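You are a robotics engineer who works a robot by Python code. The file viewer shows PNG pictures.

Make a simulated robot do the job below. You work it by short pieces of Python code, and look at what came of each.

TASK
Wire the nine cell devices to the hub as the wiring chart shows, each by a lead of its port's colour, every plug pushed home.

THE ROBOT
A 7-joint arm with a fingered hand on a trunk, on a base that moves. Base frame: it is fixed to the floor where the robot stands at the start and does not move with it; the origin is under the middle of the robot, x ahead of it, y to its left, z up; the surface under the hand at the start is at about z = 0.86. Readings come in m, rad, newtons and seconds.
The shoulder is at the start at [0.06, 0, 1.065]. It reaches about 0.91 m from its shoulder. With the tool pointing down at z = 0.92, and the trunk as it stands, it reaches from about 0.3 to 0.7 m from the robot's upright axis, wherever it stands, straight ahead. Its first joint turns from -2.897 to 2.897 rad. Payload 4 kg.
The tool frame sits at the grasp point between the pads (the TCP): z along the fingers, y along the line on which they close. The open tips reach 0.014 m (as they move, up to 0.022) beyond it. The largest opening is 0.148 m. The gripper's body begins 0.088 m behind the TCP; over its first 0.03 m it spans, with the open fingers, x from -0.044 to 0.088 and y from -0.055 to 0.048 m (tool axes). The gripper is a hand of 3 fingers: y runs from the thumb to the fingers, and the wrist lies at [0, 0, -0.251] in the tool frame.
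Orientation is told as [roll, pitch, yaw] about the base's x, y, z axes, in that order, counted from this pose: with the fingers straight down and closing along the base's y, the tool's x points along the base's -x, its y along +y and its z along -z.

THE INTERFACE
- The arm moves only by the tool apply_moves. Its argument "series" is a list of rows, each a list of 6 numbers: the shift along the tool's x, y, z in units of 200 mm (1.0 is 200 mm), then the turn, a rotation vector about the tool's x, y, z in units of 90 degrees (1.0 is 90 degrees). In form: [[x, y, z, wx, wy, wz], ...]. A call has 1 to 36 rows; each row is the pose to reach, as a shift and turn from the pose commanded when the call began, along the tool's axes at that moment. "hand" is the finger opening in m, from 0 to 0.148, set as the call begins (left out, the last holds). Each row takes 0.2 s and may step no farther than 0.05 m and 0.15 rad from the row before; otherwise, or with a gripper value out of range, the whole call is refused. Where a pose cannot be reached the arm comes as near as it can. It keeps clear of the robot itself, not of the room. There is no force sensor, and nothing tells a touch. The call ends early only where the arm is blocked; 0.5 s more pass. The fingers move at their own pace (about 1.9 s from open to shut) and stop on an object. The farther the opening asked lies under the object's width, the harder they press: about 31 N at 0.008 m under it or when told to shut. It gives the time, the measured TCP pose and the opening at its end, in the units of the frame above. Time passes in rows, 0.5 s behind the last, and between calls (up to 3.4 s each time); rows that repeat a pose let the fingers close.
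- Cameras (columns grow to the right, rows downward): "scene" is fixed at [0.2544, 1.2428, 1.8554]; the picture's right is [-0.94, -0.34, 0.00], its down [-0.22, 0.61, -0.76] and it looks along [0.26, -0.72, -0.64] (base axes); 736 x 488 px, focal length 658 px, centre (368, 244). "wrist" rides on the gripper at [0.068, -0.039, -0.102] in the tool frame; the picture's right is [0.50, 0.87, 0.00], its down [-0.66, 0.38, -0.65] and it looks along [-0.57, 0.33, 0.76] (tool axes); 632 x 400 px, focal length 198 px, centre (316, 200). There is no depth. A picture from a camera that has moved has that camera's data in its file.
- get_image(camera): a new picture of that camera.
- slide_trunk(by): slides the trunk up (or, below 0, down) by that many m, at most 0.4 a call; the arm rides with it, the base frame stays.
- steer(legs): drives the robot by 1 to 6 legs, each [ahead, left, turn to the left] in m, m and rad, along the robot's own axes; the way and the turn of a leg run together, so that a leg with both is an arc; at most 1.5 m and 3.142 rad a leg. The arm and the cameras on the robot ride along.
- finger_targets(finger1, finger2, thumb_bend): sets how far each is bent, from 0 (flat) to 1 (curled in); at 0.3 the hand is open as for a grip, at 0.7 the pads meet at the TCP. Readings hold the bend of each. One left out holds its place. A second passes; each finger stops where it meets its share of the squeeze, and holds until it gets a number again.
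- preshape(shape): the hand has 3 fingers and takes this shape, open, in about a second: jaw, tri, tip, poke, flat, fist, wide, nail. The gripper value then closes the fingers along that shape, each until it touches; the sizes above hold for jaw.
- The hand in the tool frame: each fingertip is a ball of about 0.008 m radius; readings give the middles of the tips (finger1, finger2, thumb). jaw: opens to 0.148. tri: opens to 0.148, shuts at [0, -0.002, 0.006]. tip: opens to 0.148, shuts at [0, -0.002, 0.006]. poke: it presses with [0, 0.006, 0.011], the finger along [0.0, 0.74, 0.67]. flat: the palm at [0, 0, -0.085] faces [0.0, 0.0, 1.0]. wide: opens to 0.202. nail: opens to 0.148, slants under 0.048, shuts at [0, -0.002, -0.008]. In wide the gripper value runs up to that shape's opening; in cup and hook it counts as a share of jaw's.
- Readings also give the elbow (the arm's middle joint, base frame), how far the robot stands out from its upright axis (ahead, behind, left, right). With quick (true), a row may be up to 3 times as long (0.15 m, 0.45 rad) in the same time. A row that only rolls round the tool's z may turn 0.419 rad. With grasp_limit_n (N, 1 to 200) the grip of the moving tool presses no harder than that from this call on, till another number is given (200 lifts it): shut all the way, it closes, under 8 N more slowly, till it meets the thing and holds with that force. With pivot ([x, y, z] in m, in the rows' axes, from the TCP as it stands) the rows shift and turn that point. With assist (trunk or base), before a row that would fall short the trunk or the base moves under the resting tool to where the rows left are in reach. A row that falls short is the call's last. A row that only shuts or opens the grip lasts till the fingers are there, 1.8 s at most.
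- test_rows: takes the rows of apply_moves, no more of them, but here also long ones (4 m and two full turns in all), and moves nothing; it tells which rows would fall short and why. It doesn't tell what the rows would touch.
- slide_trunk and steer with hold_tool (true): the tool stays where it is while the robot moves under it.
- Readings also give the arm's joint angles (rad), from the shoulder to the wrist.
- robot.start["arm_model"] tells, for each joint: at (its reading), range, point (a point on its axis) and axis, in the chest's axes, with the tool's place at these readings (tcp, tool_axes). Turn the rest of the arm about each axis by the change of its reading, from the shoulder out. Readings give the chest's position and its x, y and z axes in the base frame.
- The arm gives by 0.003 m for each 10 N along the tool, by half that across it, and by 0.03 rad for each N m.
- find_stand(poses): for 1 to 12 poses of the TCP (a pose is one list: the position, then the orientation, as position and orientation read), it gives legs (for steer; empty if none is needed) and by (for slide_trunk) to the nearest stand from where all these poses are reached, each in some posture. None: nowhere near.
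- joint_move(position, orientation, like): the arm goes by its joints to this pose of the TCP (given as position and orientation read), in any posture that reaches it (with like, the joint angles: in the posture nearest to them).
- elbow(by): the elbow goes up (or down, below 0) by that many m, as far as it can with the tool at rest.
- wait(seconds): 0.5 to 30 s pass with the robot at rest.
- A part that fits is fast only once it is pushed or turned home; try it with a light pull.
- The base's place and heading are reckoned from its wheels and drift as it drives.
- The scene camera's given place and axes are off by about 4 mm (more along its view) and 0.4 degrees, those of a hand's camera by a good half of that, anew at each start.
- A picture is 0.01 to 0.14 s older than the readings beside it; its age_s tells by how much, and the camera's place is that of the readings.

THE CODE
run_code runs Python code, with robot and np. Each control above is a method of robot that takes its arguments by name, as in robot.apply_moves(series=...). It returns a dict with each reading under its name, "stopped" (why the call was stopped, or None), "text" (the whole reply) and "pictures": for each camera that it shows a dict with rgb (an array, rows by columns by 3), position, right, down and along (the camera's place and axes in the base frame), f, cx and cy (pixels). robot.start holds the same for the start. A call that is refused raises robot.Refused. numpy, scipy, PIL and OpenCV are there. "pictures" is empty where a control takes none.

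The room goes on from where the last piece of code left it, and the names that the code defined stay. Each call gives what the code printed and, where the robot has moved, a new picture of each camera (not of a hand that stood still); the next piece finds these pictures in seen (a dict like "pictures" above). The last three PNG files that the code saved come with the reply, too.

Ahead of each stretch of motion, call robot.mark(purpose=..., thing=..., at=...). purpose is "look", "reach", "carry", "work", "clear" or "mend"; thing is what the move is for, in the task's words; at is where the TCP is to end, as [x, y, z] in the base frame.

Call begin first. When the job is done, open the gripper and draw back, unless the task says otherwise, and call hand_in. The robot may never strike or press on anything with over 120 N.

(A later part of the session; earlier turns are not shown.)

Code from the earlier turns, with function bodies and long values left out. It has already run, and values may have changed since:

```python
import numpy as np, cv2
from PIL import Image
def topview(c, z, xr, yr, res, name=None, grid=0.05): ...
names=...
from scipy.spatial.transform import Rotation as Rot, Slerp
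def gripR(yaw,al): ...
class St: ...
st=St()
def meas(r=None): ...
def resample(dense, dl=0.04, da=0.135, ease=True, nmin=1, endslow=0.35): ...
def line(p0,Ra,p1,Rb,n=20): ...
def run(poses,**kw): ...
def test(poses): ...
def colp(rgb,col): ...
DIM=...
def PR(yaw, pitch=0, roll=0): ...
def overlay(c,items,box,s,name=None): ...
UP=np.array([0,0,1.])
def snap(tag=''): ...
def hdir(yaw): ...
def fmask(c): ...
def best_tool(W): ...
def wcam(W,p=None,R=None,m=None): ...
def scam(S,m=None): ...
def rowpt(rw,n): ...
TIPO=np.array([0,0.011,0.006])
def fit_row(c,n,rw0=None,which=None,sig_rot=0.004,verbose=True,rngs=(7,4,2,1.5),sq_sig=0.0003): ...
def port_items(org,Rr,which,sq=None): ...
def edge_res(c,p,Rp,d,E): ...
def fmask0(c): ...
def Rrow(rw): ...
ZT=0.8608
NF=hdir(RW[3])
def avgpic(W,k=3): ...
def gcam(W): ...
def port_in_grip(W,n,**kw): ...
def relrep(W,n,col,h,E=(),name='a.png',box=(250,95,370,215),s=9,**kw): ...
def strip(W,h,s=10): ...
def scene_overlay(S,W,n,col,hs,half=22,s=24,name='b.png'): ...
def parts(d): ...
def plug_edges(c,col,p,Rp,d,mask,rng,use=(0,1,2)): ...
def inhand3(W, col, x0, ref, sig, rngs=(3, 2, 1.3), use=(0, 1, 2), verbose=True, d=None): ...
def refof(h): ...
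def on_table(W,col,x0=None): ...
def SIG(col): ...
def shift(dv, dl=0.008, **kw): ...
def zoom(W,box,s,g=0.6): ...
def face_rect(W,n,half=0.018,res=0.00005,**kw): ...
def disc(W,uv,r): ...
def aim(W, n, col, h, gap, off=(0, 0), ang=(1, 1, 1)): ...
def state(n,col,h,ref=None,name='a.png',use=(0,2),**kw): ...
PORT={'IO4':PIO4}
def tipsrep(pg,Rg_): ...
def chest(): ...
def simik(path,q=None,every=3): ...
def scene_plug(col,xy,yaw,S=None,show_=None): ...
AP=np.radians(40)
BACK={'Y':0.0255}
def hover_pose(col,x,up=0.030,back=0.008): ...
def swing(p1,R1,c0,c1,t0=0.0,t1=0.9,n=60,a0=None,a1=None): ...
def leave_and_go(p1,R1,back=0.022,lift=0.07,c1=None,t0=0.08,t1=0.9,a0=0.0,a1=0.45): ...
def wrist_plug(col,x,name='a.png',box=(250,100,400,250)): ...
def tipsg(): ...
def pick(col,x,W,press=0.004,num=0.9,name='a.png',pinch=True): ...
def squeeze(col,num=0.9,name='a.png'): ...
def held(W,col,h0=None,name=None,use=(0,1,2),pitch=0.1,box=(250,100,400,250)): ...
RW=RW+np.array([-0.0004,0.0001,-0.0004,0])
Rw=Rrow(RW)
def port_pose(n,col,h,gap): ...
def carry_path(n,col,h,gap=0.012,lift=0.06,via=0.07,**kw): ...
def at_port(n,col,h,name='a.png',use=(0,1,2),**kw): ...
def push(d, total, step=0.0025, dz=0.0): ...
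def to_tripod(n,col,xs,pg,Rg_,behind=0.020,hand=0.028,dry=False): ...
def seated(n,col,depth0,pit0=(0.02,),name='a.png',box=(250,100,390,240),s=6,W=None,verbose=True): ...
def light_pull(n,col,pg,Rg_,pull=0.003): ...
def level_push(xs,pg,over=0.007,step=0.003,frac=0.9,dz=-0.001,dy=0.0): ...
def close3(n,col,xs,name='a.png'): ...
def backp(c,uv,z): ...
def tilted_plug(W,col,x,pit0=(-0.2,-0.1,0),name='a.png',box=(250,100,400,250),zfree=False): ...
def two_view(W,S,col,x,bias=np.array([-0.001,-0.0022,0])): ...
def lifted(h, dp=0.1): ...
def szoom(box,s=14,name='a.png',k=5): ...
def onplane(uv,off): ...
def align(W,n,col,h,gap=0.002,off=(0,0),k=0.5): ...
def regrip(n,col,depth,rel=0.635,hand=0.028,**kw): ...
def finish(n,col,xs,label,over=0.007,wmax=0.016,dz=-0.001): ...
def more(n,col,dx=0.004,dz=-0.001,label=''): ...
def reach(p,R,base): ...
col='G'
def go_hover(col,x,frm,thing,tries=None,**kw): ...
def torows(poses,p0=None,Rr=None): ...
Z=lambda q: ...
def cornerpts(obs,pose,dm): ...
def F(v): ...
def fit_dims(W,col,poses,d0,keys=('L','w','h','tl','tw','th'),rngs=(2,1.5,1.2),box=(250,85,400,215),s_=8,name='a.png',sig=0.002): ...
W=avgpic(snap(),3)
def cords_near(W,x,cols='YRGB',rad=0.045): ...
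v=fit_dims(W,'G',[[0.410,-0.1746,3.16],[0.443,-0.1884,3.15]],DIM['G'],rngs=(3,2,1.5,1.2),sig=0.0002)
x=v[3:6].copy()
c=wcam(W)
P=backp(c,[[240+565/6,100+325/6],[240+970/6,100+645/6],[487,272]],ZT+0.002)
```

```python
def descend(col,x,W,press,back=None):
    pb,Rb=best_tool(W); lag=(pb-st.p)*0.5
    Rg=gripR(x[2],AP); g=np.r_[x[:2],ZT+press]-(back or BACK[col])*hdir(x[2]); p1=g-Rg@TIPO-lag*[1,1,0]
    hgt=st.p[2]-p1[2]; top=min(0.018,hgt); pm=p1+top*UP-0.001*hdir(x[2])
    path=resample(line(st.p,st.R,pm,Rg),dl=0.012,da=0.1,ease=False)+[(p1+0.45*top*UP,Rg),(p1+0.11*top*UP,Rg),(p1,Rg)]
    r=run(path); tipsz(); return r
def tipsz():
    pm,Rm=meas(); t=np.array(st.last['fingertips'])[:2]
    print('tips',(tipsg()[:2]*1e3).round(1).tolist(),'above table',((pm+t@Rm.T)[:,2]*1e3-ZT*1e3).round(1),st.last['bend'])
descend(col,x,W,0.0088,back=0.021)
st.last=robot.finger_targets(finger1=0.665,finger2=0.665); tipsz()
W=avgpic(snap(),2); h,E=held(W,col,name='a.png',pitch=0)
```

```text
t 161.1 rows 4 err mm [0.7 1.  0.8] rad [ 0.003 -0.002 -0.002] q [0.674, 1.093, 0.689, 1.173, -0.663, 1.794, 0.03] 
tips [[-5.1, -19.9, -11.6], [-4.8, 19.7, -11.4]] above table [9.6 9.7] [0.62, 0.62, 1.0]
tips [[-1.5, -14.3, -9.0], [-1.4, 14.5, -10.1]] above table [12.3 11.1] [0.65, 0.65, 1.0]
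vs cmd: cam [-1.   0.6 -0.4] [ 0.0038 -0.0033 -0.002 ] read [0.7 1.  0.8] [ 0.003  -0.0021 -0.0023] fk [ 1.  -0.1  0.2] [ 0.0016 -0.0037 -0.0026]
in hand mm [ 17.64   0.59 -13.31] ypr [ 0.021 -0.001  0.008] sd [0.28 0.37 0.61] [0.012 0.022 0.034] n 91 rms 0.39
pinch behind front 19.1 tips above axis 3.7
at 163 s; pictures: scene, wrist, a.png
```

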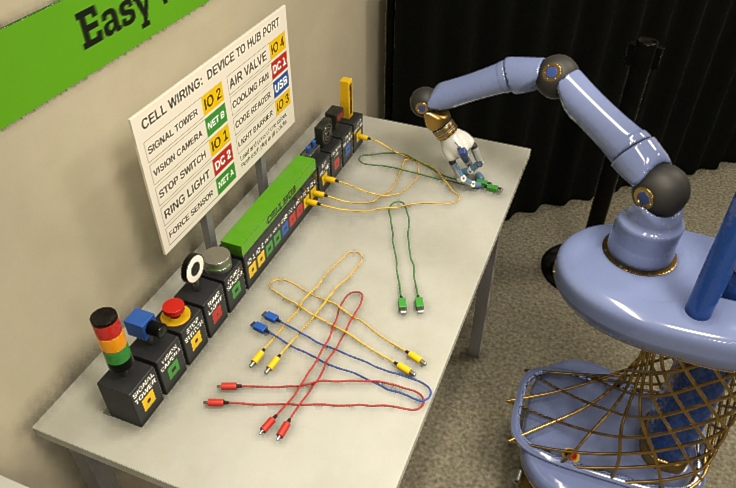

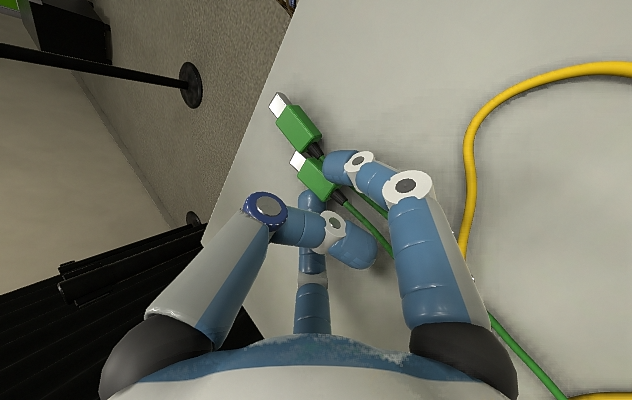

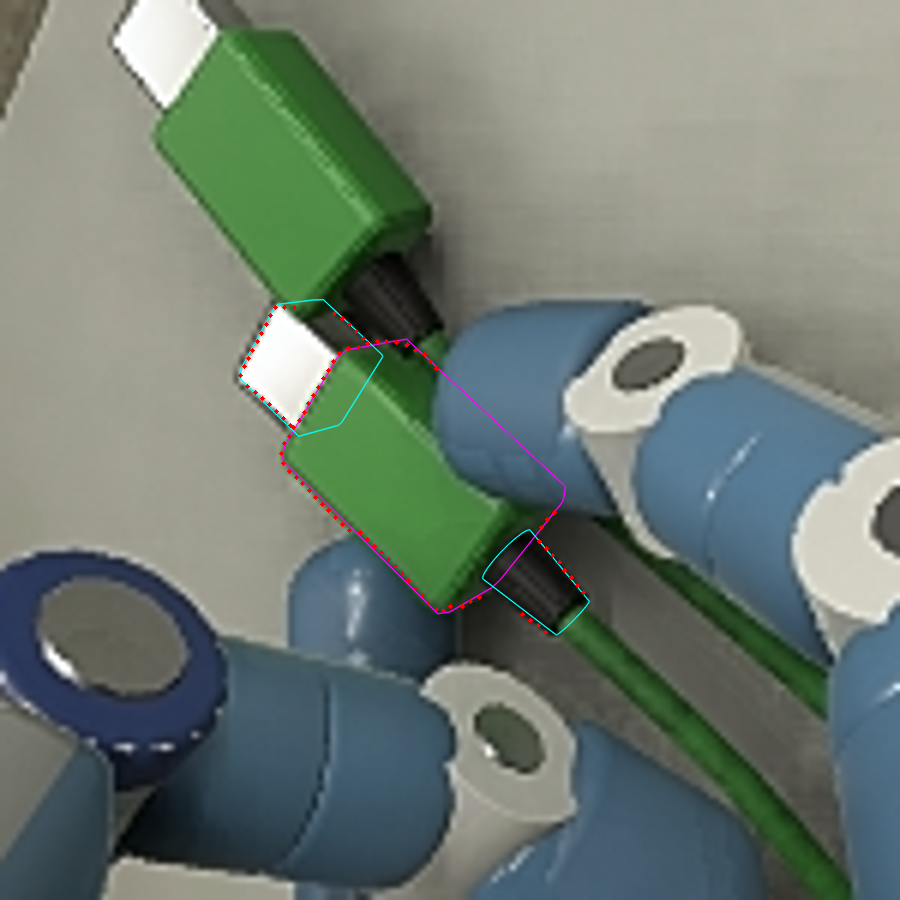

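```python
st.last=robot.finger_targets(finger1=0.695,finger2=0.695); tipsz()
W=avgpic(snap(),2); h,E=held(W,col,h,name='a.png',pitch=0)
```

```text
tips [[1.7, -14.1, -10.3], [1.7, 14.3, -9.7]] above table [11.2 11.7] [0.65, 0.65, 1.0]
vs cmd: cam [-0.8  0.5 -0.1] [ 0.0035 -0.0032 -0.0019] read [0.7 1.  0.9] [ 0.003  -0.0021 -0.0023] fk [1.2 0.3 0.3] [ 0.0016 -0.0037 -0.0016]
in hand mm [ 18.75  -0.01 -15.04] ypr [-0.003 -0.025  0.001] sd [0.62 0.51 0.9 ] [0.016 0.031 0.038] n 53 rms 0.4
pinch behind front 17.1 tips above axis 4.6
at 165 s; pictures: scene, wrist, a.png
```

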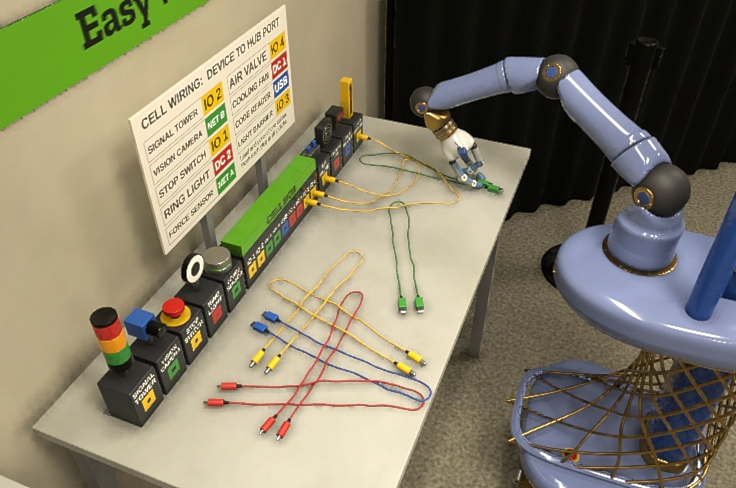

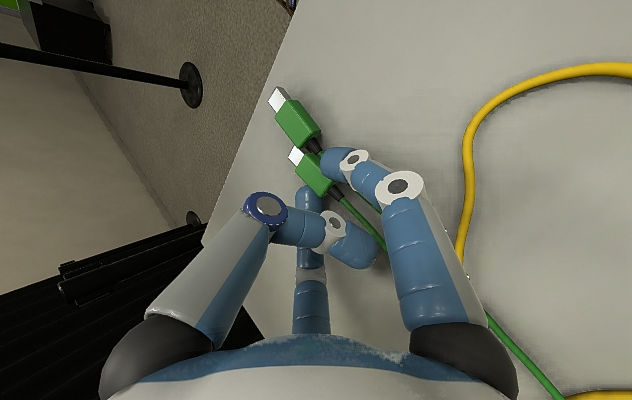

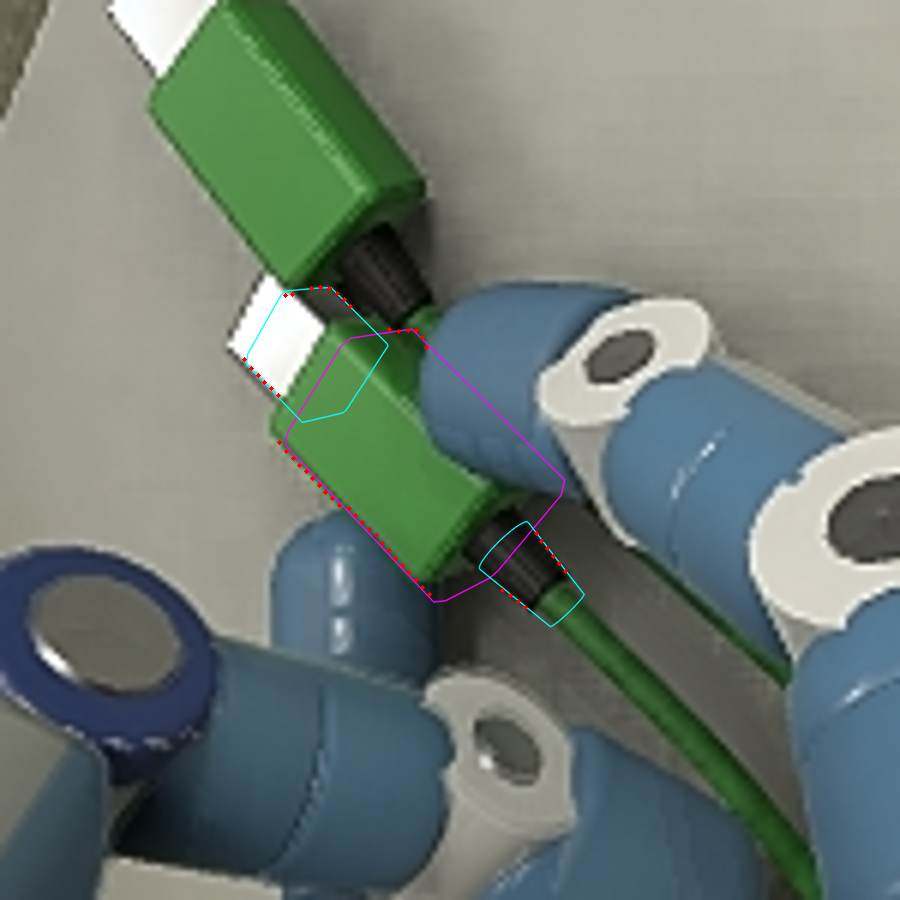

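```python
h,E=held(W,col,np.r_[0.0208,0.0003,-0.0135,0.01,0,0],name='a.png',pitch=0)
# lift and turn towards the left, then drive
pm=np.array([0.56,-0.03,0.965]); Rm=gripR(1.1,AP)
path=resample(swing(pm,Rm,0.075*UP,-0.06*hdir(1.2),t0=0.1,t1=1.0)); print(len(path)); test(path); simik(path,every=4)
print(st.last['text'])
```

```text
in hand mm [ 21.45  -0.15 -14.78] ypr [-0.001 -0.016  0.002] sd [0.32 0.39 0.65] [0.012 0.021 0.034] n 84 rms 0.4
pinch behind front 19.8 tips above axis 4.4
18
every row is in reach
fingertips at the last pose, as now bent (base frame): [[0.574, -0.034, 0.955], [0.549, -0.021, 0.954], [0.539, -0.072, 0.977]]
0 [ 0.67  1.06  0.7   1.16 -0.65  1.83  0.03] 0.0
4 [ 0.7   1.07  0.69  1.   -0.36  1.9   0.41] 0.0
8 [ 0.79  0.98  0.69  1.13 -0.08  1.69  0.81] 0.0
12 [0.89 0.81 0.68 1.44 0.17 1.3  1.14] 0.0
16 [0.92 0.62 0.7  1.76 0.42 0.85 1.39] 0.0
17 [0.92 0.61 0.7  1.79 0.44 0.8  1.41] 0.0
t: 163.4
position: [0.4598, -0.1873, 0.8822]
orientation: [-0.696, 0.003, -1.561]
width: 0.0396
shape: fingers
bend: [0.65, 0.65, 1.0]
fingertips: [[0.0141, 0.005, 0.0092], [-0.0143, 0.0047, 0.0087], [0.0006, 0.029, -0.0393]]
joint angles: [0.674, 1.093, 0.689, 1.173, -0.663, 1.794, 0.03]
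elbow: [0.3184, -0.1752, 1.1973]
trunk travel left (down, up): [-0.5, 0.09]
robot x, y, heading: [0.003, 0.0004, -0.002]
stands out: [0.674, 0.285, 0.33, 0.261]
chest position: [0.0008, -0.0001, 1.0657]
chest axes: [[1.0, 0.0, -0.0001], [0.0, 1.0, 0.0], [0.0001, 0.0, 1.0]]
at 169 s; pictures: scene, wrist, a.png
```

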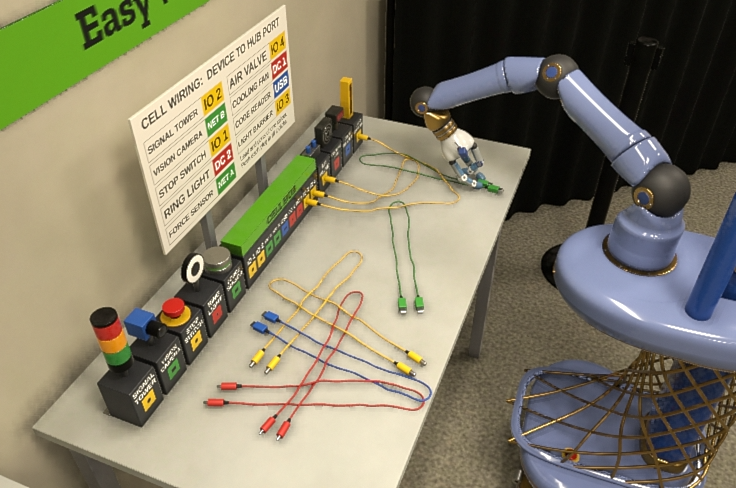

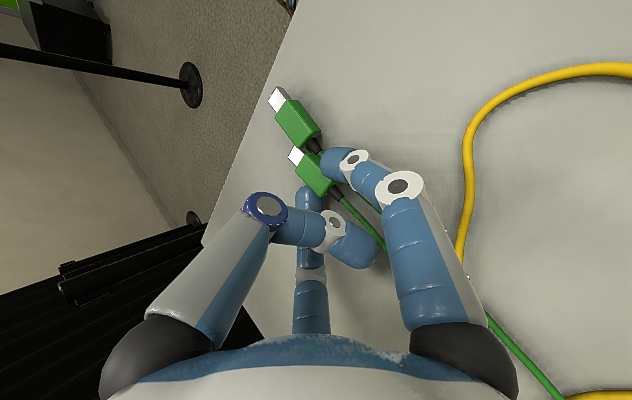

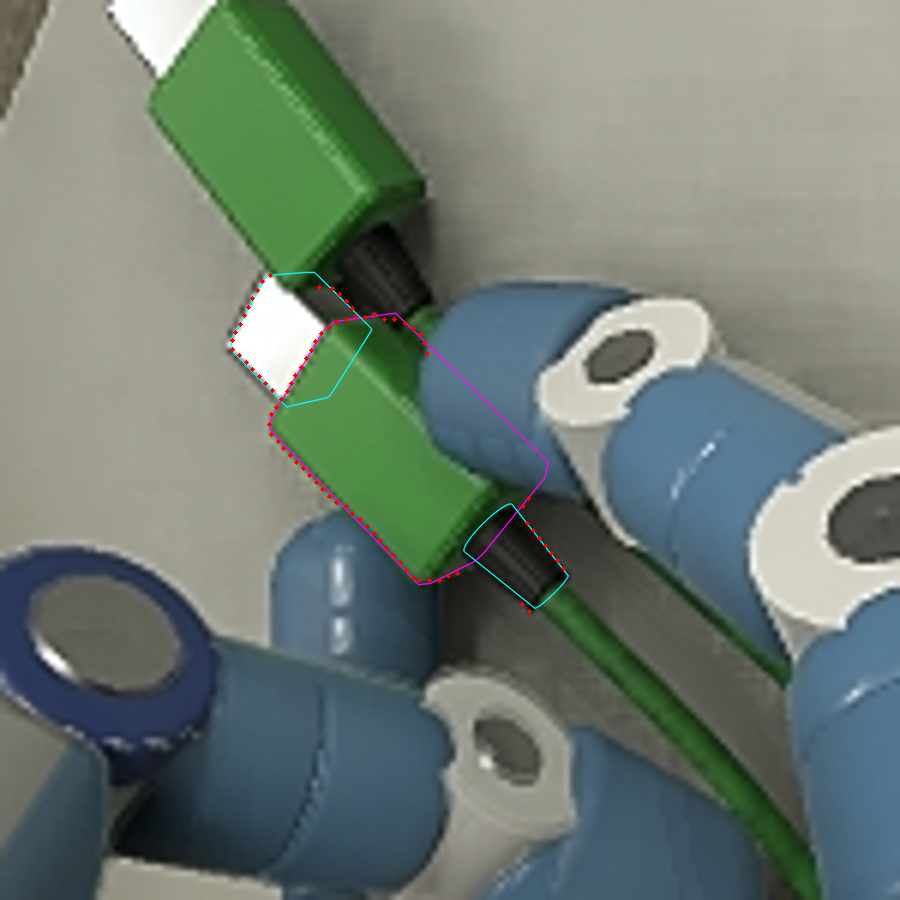

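```python
pm=np.array([0.63,-0.04,0.965]); Rm=gripR(0.85,AP)
path=resample(swing(pm,Rm,0.085*UP+np.array([0.015,0,0]),-0.07*hdir(0.8),t0=0.12,t1=1.0)); print(len(path)); r=test(path)
if 'every row is in reach' in r['text']:
    robot.mark(purpose='carry',thing='green plug to hub port NET A',at=(PORT['NETA']-0.04*NF).tolist())
    run(path); tipsz()
    W=avgpic(snap(),2); h,E=held(W,col,h,name='a.png',pitch=0.05)
```

```text
20
every row is in reach
fingertips at the last pose, as now bent (base frame): [[0.642, -0.047, 0.955], [0.621, -0.028, 0.954], [0.599, -0.075, 0.977]]
t 177.1 rows 20 err mm [ 1.2  1.9 -0.3] rad [ 0.003 -0.003 -0.004] q [0.796, 0.67, 0.651, 1.658, 0.417, 0.66, 1.679] 
tips [[1.7, -14.1, -10.3], [2.6, 13.8, -10.4]] above table [93.6 93.6] [0.65, 0.65, 1.0]
vs cmd: cam [ 1.8 -0.2  0.1] [ 0.0028 -0.0035 -0.005 ] read [ 1.2  1.9 -0.3] [ 0.0029 -0.0026 -0.0038] fk [2.9 0.7 0.6] [ 0.0044 -0.0027 -0.0032]
in hand mm [ 21.74  -0.4  -13.36] ypr [-0.008  0.049  0.003] sd [0.31 0.38 0.62] [0.012 0.021 0.035] n 93 rms 0.3
pinch behind front 19.6 tips above axis 4.0
at 177 s; pictures: scene, wrist, a.png
```

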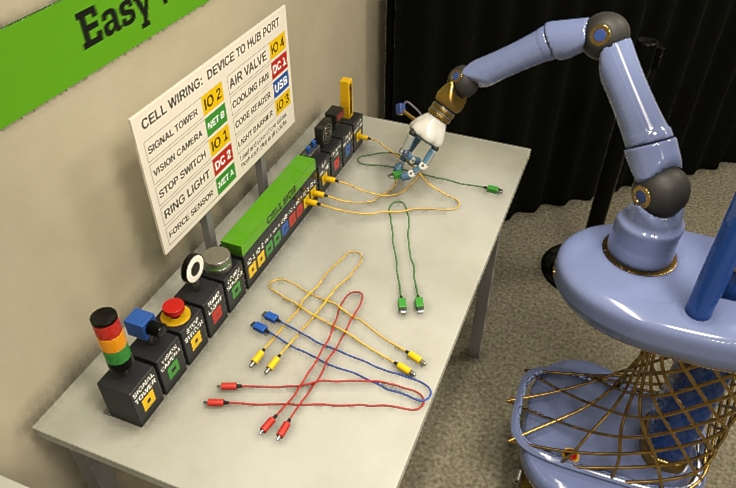

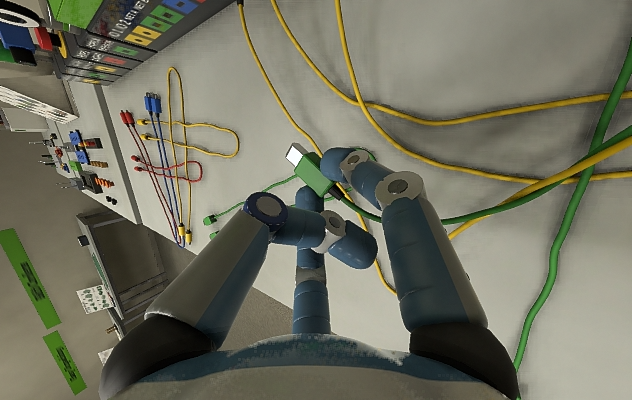

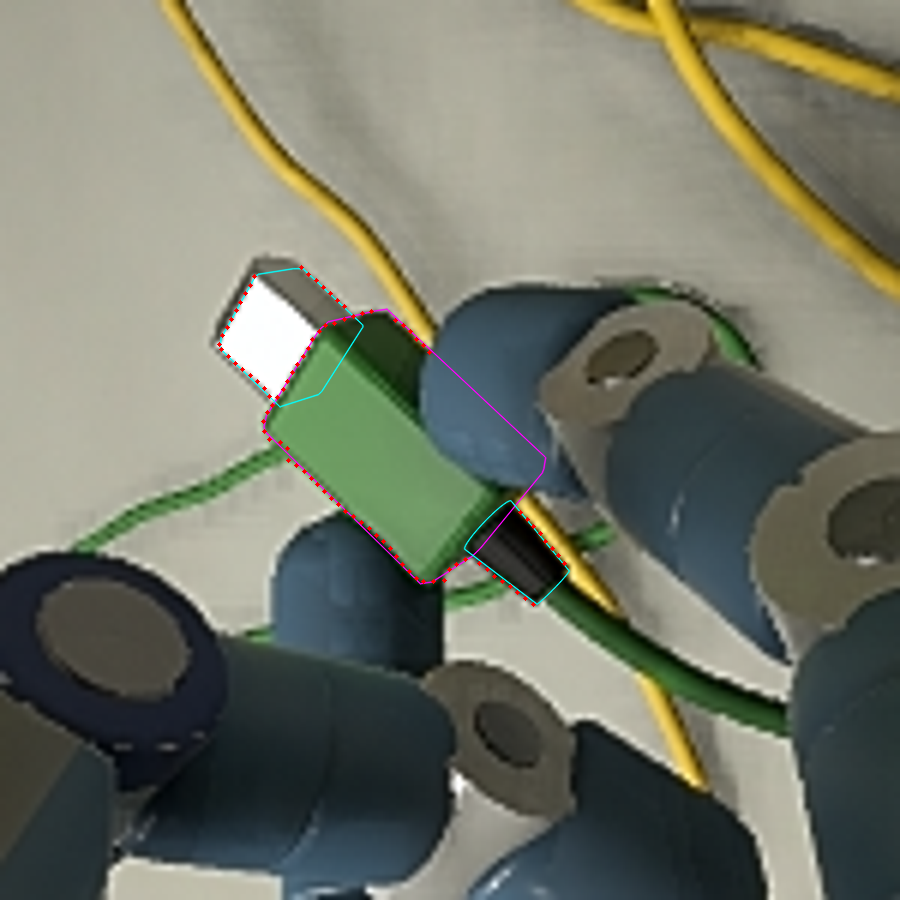

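```python
DIM['G'].update(tl=0.012,w=0.0166)
def drive(legs):
    r0=st.last; b0=np.array(r0['robot x, y, heading']); lag=meas(r0)[0]-st.p
    r=robot.steer(legs=legs); st.last=r; b1=np.array(r['robot x, y, heading'])
    Rz=Rot.from_euler('z',b1[2]-b0[2]).as_matrix()
    st.p=np.r_[b1[:2],0]+Rz@(st.p-np.r_[b0[:2],0]); st.R=Rz@st.R
    pm,Rm=meas(r); print('t',r['t'],'base',b1,'stopped',r['stopped'],'lag before',(lag*1e3).round(1),'after',((pm-st.p)*1e3).round(1),Rot.from_matrix(Rm@st.R.T).as_rotvec().round(4),r['chest position']); return r
robot.mark(purpose='carry',thing='green plug to hub port NET A',at=(st.p+[0.09,0.24,0]).tolist())
r=drive([[0.09,0.24,0.0]]); print(r['text']); tipsz()
```

```text
t 179.2 base [ 0.0933  0.2493 -0.007 ] stopped None lag before [ 1.2  1.9 -0.3] after [ 1.7 -3.4  0.7] [ 0.0016 -0.0041 -0.0028] [0.0911, 0.2453, 1.0655]
t: 179.2
position: [0.7218, 0.2024, 0.9657]
orientation: [-0.702, 0.002, 2.413]
width: 0.0402
shape: fingers
bend: [0.65, 0.65, 1.0]
fingertips: [[0.0157, 0.005, 0.009], [-0.014, 0.006, 0.0097], [0.0, 0.0289, -0.0383]]
joint angles: [0.798, 0.668, 0.653, 1.66, 0.415, 0.66, 1.677]
elbow: [0.328, 0.0931, 1.3108]
trunk travel left (down, up): [-0.5, 0.09]
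robot x, y, heading: [0.0933, 0.2493, -0.007]
stands out: [0.68, 0.336, 0.33, 0.323]
chest position: [0.0911, 0.2453, 1.0655]
chest axes: [[1.0, -0.0063, -0.0002], [0.0063, 1.0, 0.0], [0.0002, 0.0, 1.0]]
tips [[1.6, -15.7, -10.2], [1.2, 14.0, -11.3]] above table [94.8 93.6] [0.65, 0.65, 1.0]
at 179 s; pictures: scene, wrist
```

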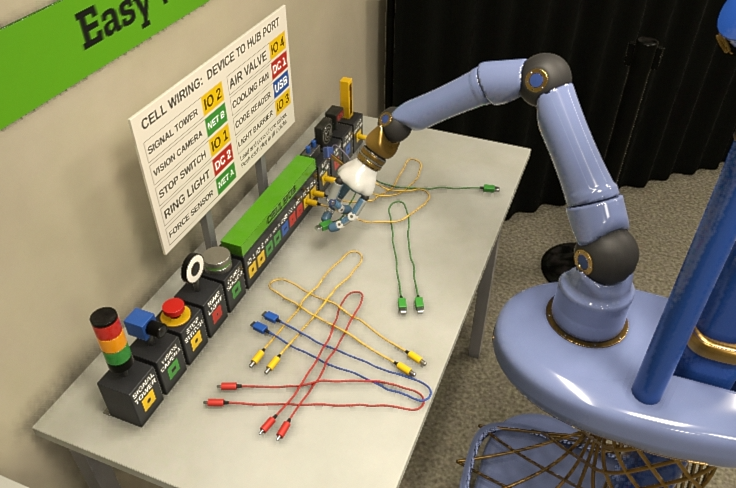

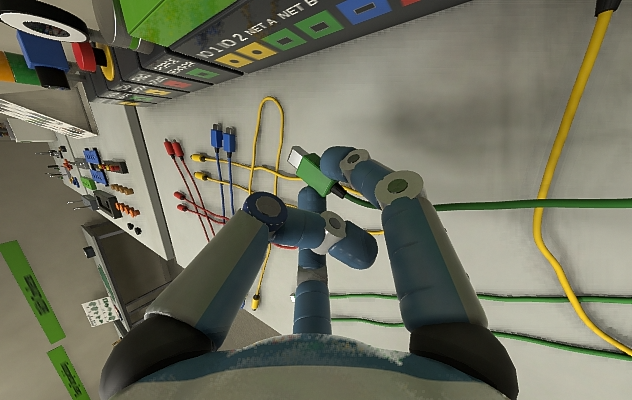

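```python
st.p=np.array([0.7200,0.2014,0.965]); st.R=Rot.from_euler('z',-0.0013).as_matrix()@st.R
def drive(legs):
    r0=st.last; hd=lambda r:np.arctan2(r['chest axes'][0][1],r['chest axes'][0][0]); c0=np.array(r0['chest position'])*[1,1,0]; lag=meas(r0)[0]-st.p
    r=robot.steer(legs=legs); st.last=r; c1=np.array(r['chest position'])*[1,1,0]
    Rz=Rot.from_euler('z',hd(r)-hd(r0)).as_matrix()
    st.p=c1+Rz@(st.p-c0); st.R=Rz@st.R
    pm,Rm=meas(r); print('t',r['t'],'chest',c1,hd(r),'stopped',r['stopped'],'lag before',(lag*1e3).round(1),'after',((pm-st.p)*1e3).round(1),Rot.from_matrix(Rm@st.R.T).as_rotvec().round(4)); return r
RW0=RW.copy(); PORT0={k:v_.copy() for k,v_ in PORT.items()}; scam0=scam
W=avgpic(snap(),3); c=wcam(W)
which=['stop','ring','force','IO1','IO2','NETA','NETB','USB','DC1']
overlay(c,port_items(RW[:3],Rrow(RW),which),(100,0,440,120),4,'a.png')
xr,(org,Rr),E=fit_row(c,'NETA',which=which,sig_rot=0.01,rngs=(7,5,3,2,1.5),sq_sig=0.00005)
overlay(c,port_items(org,Rr,which),(100,0,440,120),4,'b.png'); print(PORT['NETA'])
```

```text
vs cmd: cam [ 0.8  1.3 -0.2] [ 0.0028 -0.0045 -0.0018] read [1.8 1.  0.7] [ 0.0016 -0.0041 -0.0015] fk [1.6 0.7 1.5] [ 0.0018 -0.0042 -0.0002]
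port NETA [0.841  0.2701 0.9014] rot [-0.0011  0.0019 -0.0004] sq 0.02999 sd [0.16 0.19 0.28 1.38 1.95 0.68 0.05] n {'stop': 19, 'ring': 22, 'force': 14, 'IO1': 34, 'IO2': 32, 'NETA': 32, 'NETB': 36, 'USB': 21, 'DC1': 2} rms px 0.16
[0.83955588 0.27004878 0.90133581]
at 182 s; pictures: a.png, b.png
```

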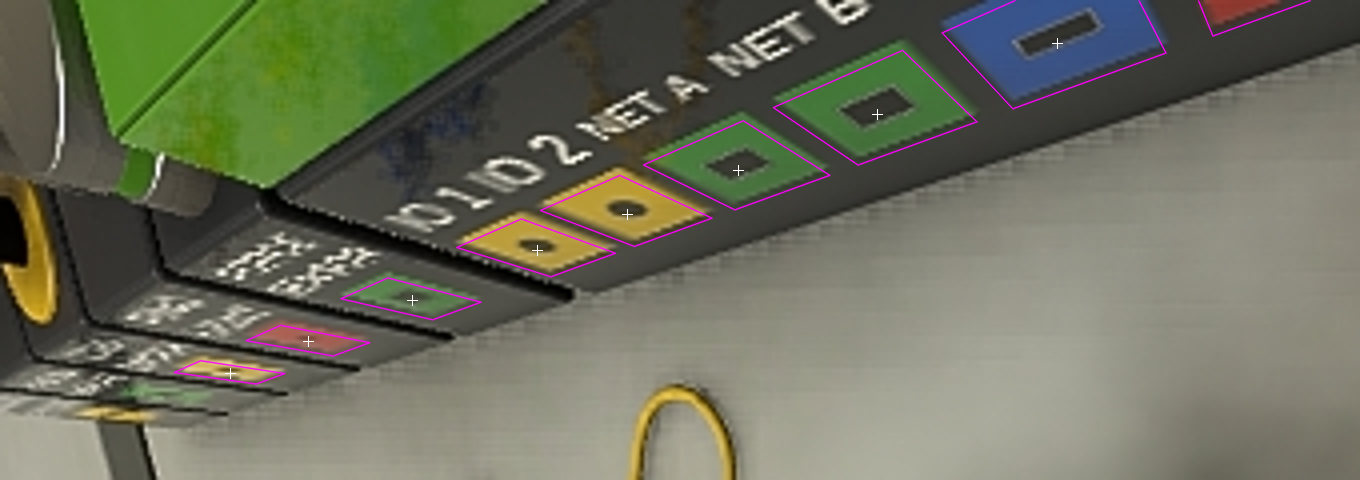

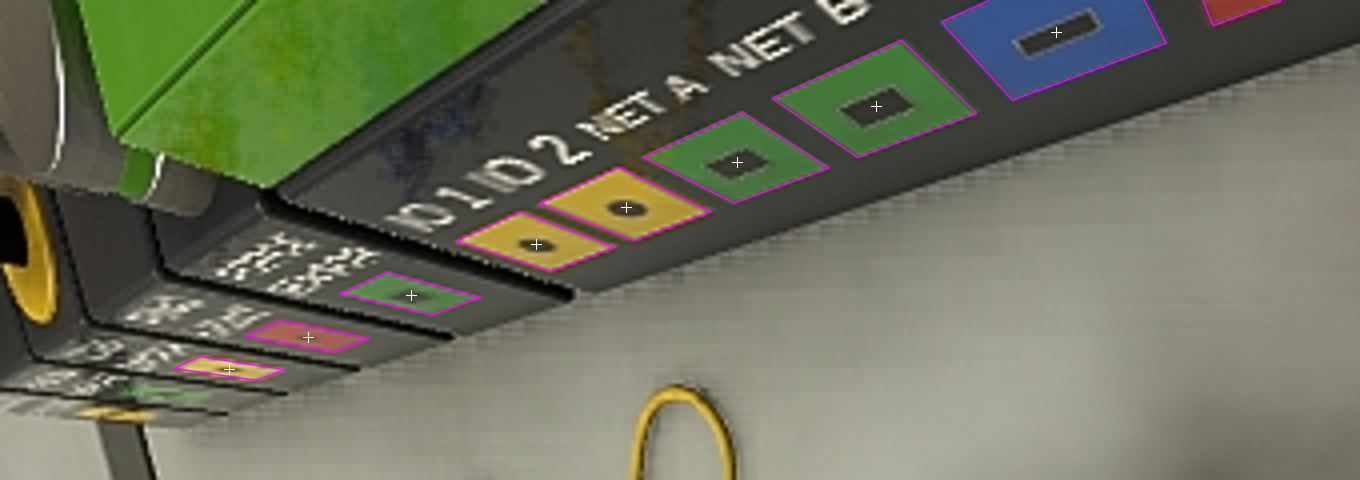

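```python
def setrow(dx,dy,dth=0.0,about='NETA'):
    global RW,NF,Rw
    c0=PORT[about].copy(); Rz=Rot.from_euler('z',dth).as_matrix()
    RW=np.r_[c0+Rz@(RW[:3]-c0)+[dx,dy,0],RW[3]+dth]; NF=hdir(RW[3]); Rw=Rrow(RW)
    for m in names: PORT[m]=rowpt(RW,m)
setrow(0.0010,0.0)
h,E=held(W,col,h,pitch=0.05); n='NETA'
p1,R1=port_pose(n,col,h,0.012)
path=resample(swing(p1,R1,0.03*hdir(0.9),-0.05*NF+0.01*UP,t0=0.0,t1=0.85),dl=0.03,endslow=0.25); print(len(path)); r=test(path)
if 'every row is in reach' in r['text']:
    robot.mark(purpose='carry',thing='green plug to hub port NET A',at=p1.tolist())
    run(path); W,h,d,a,xp=at_port(n,col,h); tipsz()
```

```text
in hand mm [ 20.81   0.03 -13.57] ypr [0.032 0.111 0.024] sd [0.31 0.39 0.69] [0.013 0.025 0.035] n 96 rms 0.46
pinch behind front 19.4 tips above axis 5.0
10
every row is in reach
fingertips at the last pose, as now bent (base frame): [[0.798, 0.258, 0.908], [0.8, 0.287, 0.906], [0.754, 0.277, 0.936]]
t 184.1 rows 10 err mm [1.  1.2 1. ] rad [ 0.005 -0.001  0.003] q [-0.405, 0.738, -0.466, 1.546, 0.497, 0.398, 2.918] 
vs cmd: cam [0.9 0.2 0.2] [ 0.0039 -0.0018  0.0022] read [1.  1.2 1. ] [ 0.0049 -0.0014  0.0025] fk [2.4 1.6 1.5] [ 0.0048 -0.0021  0.0044]
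in hand mm [19.71 -1.18 -9.06] ypr [0.02  0.377 0.016] sd [0.36 0.47 0.78] [0.016 0.03  0.038] n 75 rms 0.58
pinch behind front 18.1 tips above axis 4.9
port NETA [0.8408 0.2697 0.9012] rot [0.0032 0.0031 0.0009] sq 0.03003 sd [0.08 0.05 0.16 2.5  2.02 1.33 0.05] n {'IO1': 1, 'IO2': 31, 'NETA': 36, 'NETB': 31, 'USB': 21, 'DC1': 0} rms px 0.17
tip vs hole mm (in,left,up) [-12.     0.58   9.01] body front [-23.56   0.61   5.79] yaw,pitch,roll [-0.003  0.271 -0.01 ]
tips [[2.7, -15.5, -10.8], [0.6, 12.4, -11.8]] above table [46.6 45.3] [0.65, 0.65, 1.0]
at 184 s; pictures: scene, wrist, a.png
```

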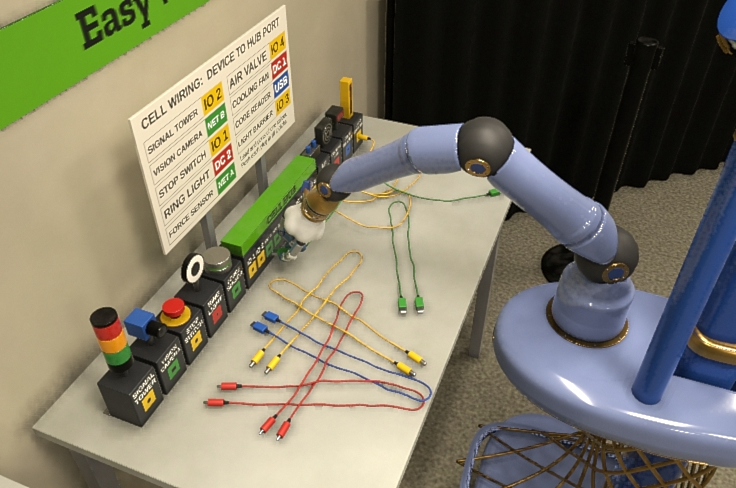

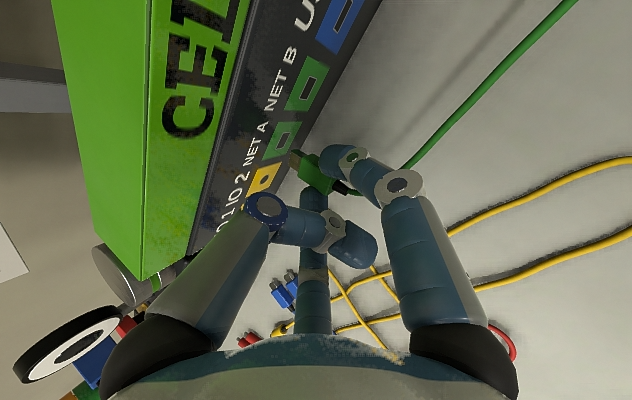

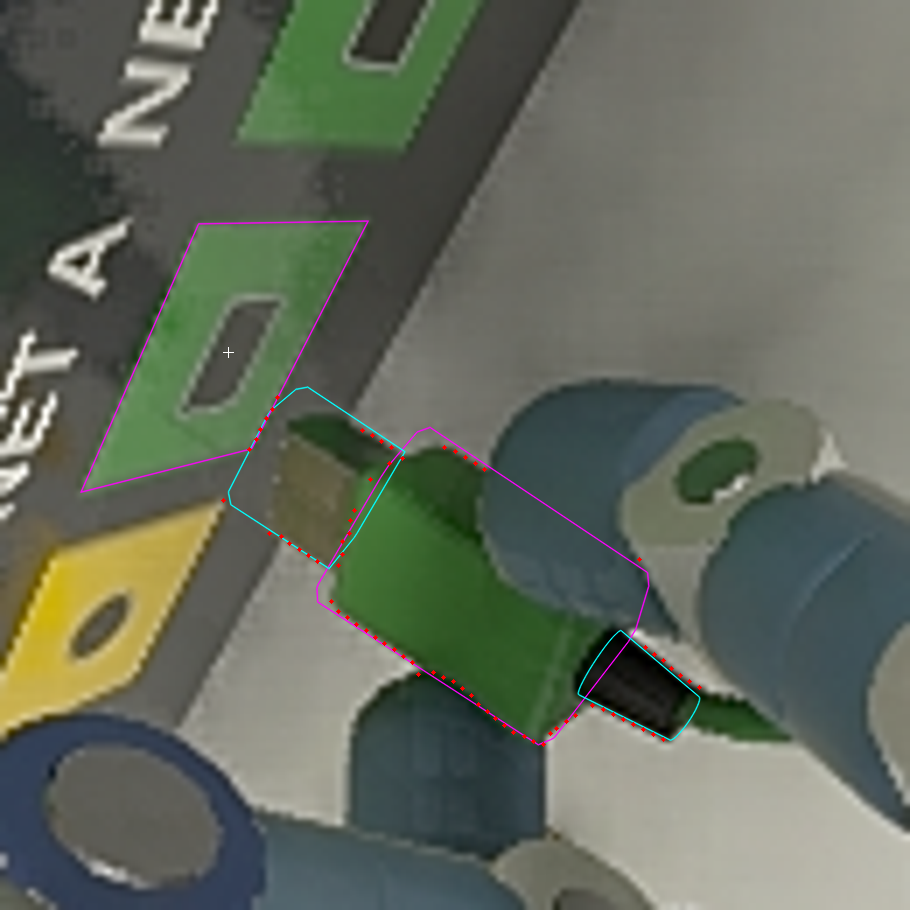

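```python
S=szoom((295,120,525,260),6,'a.png',k=8)
best=[]
for yw in(0.1,0.3,0.5):
  for pt in(-0.2,0.1,0.3):
    t=tipsg()[:2].mean(0); h0=np.r_[t+[0,0,-0.004]+PR(yw,pt)[:,0]*0.018,yw,pt,0]
    try:
        hh,E=inhand3(W,col,h0,np.array([t[1],t[2]-0.004,yw,pt,0]),np.array([0.001,0.002,0.3,0.3,0.15]),rngs=(4,3,2,1.3),verbose=False)
        res=edge_res(gcam(W),hh[:3],PR(*hh[3:]),DIM[col],E); best.append((np.exp(-(res/0.5)**2).sum(),hh,E))
    except Exception as e: print(e)
best.sort(key=lambda b:-b[0])
for b in best[:4]: print(round(b[0],1),(b[1][:3]*1e3).round(1),b[1][3:].round(3))
hh,E=best[0][1:]; relrep(W,n,col,hh,E,name='b.png',box=(250,90,380,220),s=7);
```

```text
66.8 [ 20.6   2.8 -16.4] [ 0.237 -0.032 -0.084]
65.8 [ 20.6   2.8 -16.5] [ 0.24  -0.035 -0.092]
62.9 [ 20.5   2.9 -16.6] [ 0.25  -0.055 -0.094]
62.8 [ 20.5   2.8 -16.4] [ 0.241 -0.04  -0.075]
port NETA [0.8408 0.2697 0.9012] rot [0.0032 0.0031 0.0009] sq 0.03003 sd [0.08 0.05 0.16 2.5  2.02 1.33 0.05] n {'IO1': 1, 'IO2': 31, 'NETA': 36, 'NETB': 31, 'USB': 21, 'DC1': 0} rms px 0.17
tip vs hole mm (in,left,up) [-11.73   6.82  -3.43] body front [-23.36   4.39  -1.74] yaw,pitch,roll [ 0.206 -0.141 -0.085]
at 184 s; pictures: a.png, b.png
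```

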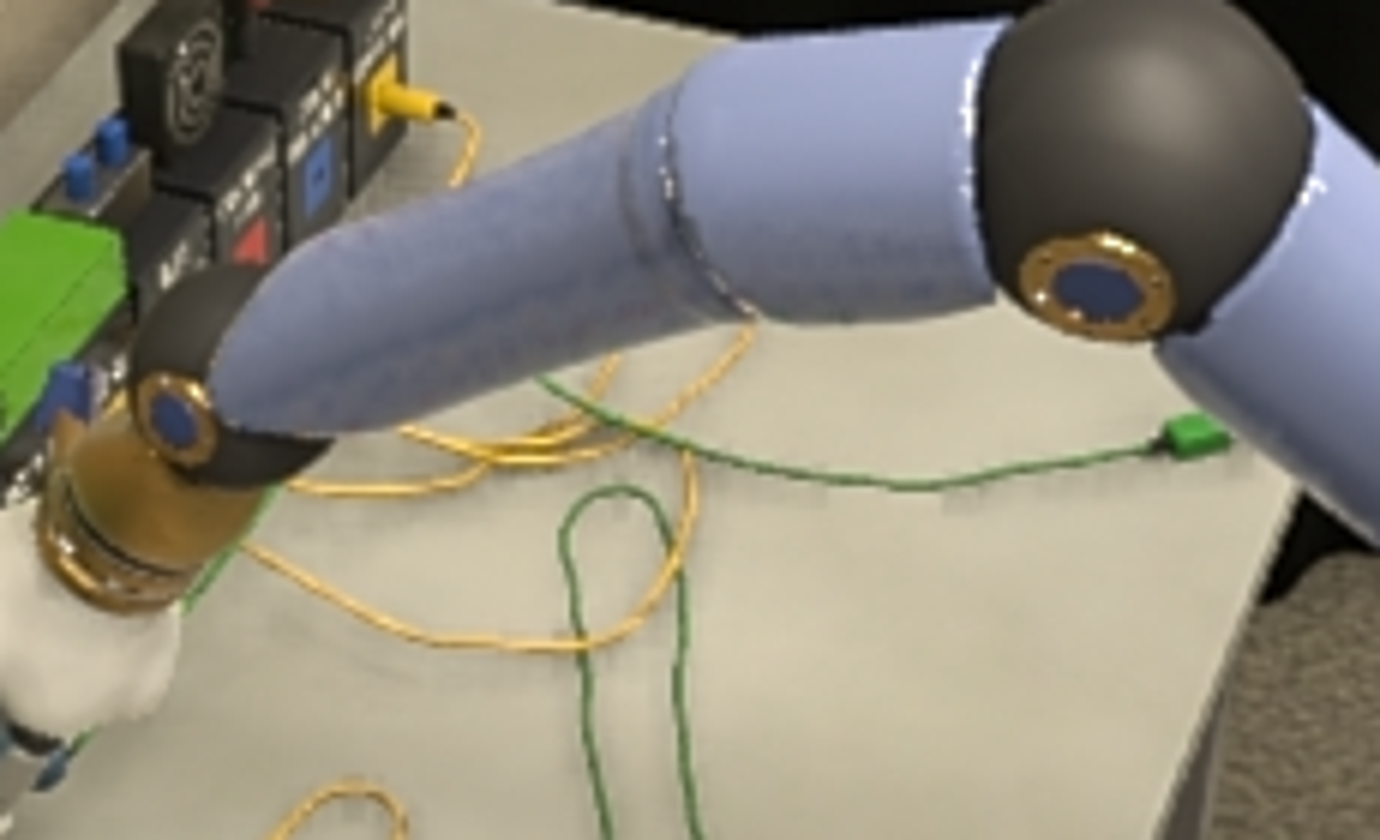

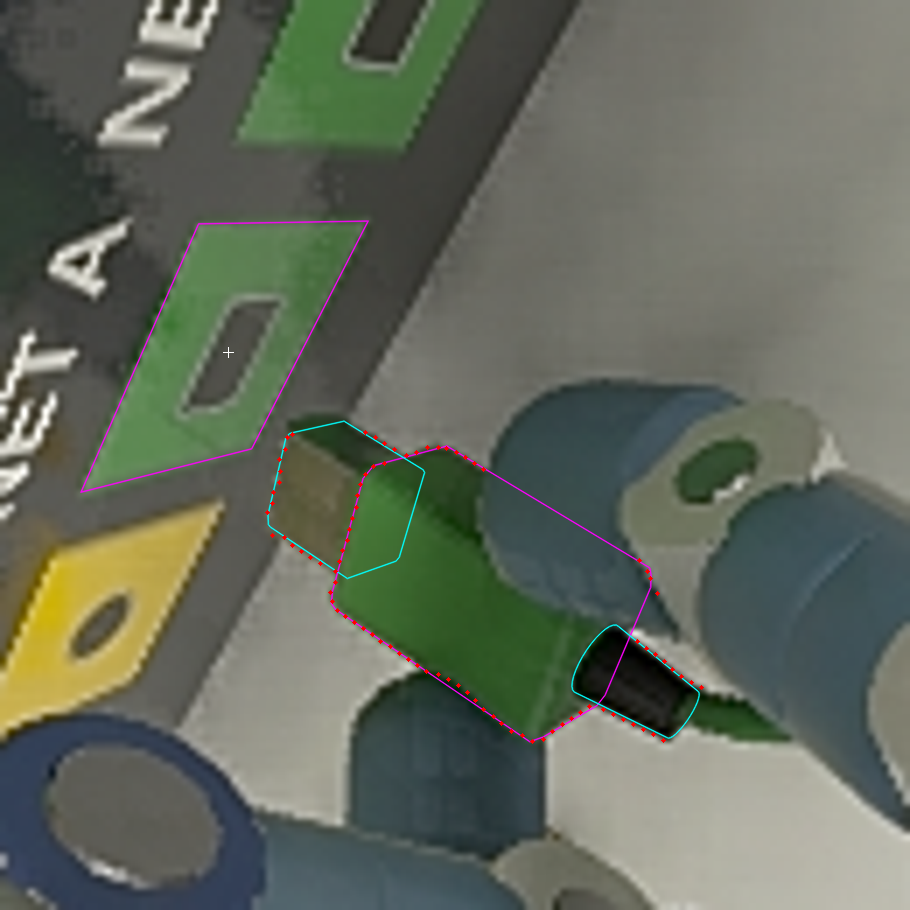

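```python
pm=np.array([0.60,0.19,0.945]); Rm=gripR(0.45,AP)
path=resample(swing(pm,Rm,-0.05*NF+0.02*UP+np.array([0,-0.02,0]),np.array([0.05,0.02,0.01]),t0=0.1,t1=1.0),dl=0.03); r=test(path)
if 'every row is in reach' in r['text']:
    robot.mark(purpose='mend',thing='free the green cord from the yellow one',at=pm.tolist())
    run(path); tipsz(); S=szoom((295,120,525,260),6,'a.png',k=8); topview(scam(S),0.863,(0.38,0.88),(-0.35,0.35),0.0005,'b.png'); W=avgpic(snap(),2)
```

```text
every row is in reach
fingertips at the last pose, as now bent (base frame): [[0.611, 0.177, 0.936], [0.597, 0.203, 0.933], [0.559, 0.17, 0.955]]
t 186.3 rows 9 err mm [-1.5  0.9  0.6] rad [ 0.005 -0.005 -0.006] q [0.915, 0.279, 0.586, 2.306, 1.307, 0.363, 1.107] 
tips [[1.3, -15.7, -9.5], [1.8, 14.7, -11.6]] above table [75.3 73.3] [0.65, 0.65, 1.0]
vs cmd: cam [-1.   1.7  1.5] [ 0.005  -0.0068 -0.0071] read [-1.5  0.9  0.6] [ 0.0048 -0.0053 -0.0058] fk [0.1 1.1 1.6] [ 0.0037 -0.0061 -0.006 ]
at 186 s; pictures: scene, wrist, a.png, b.png
```

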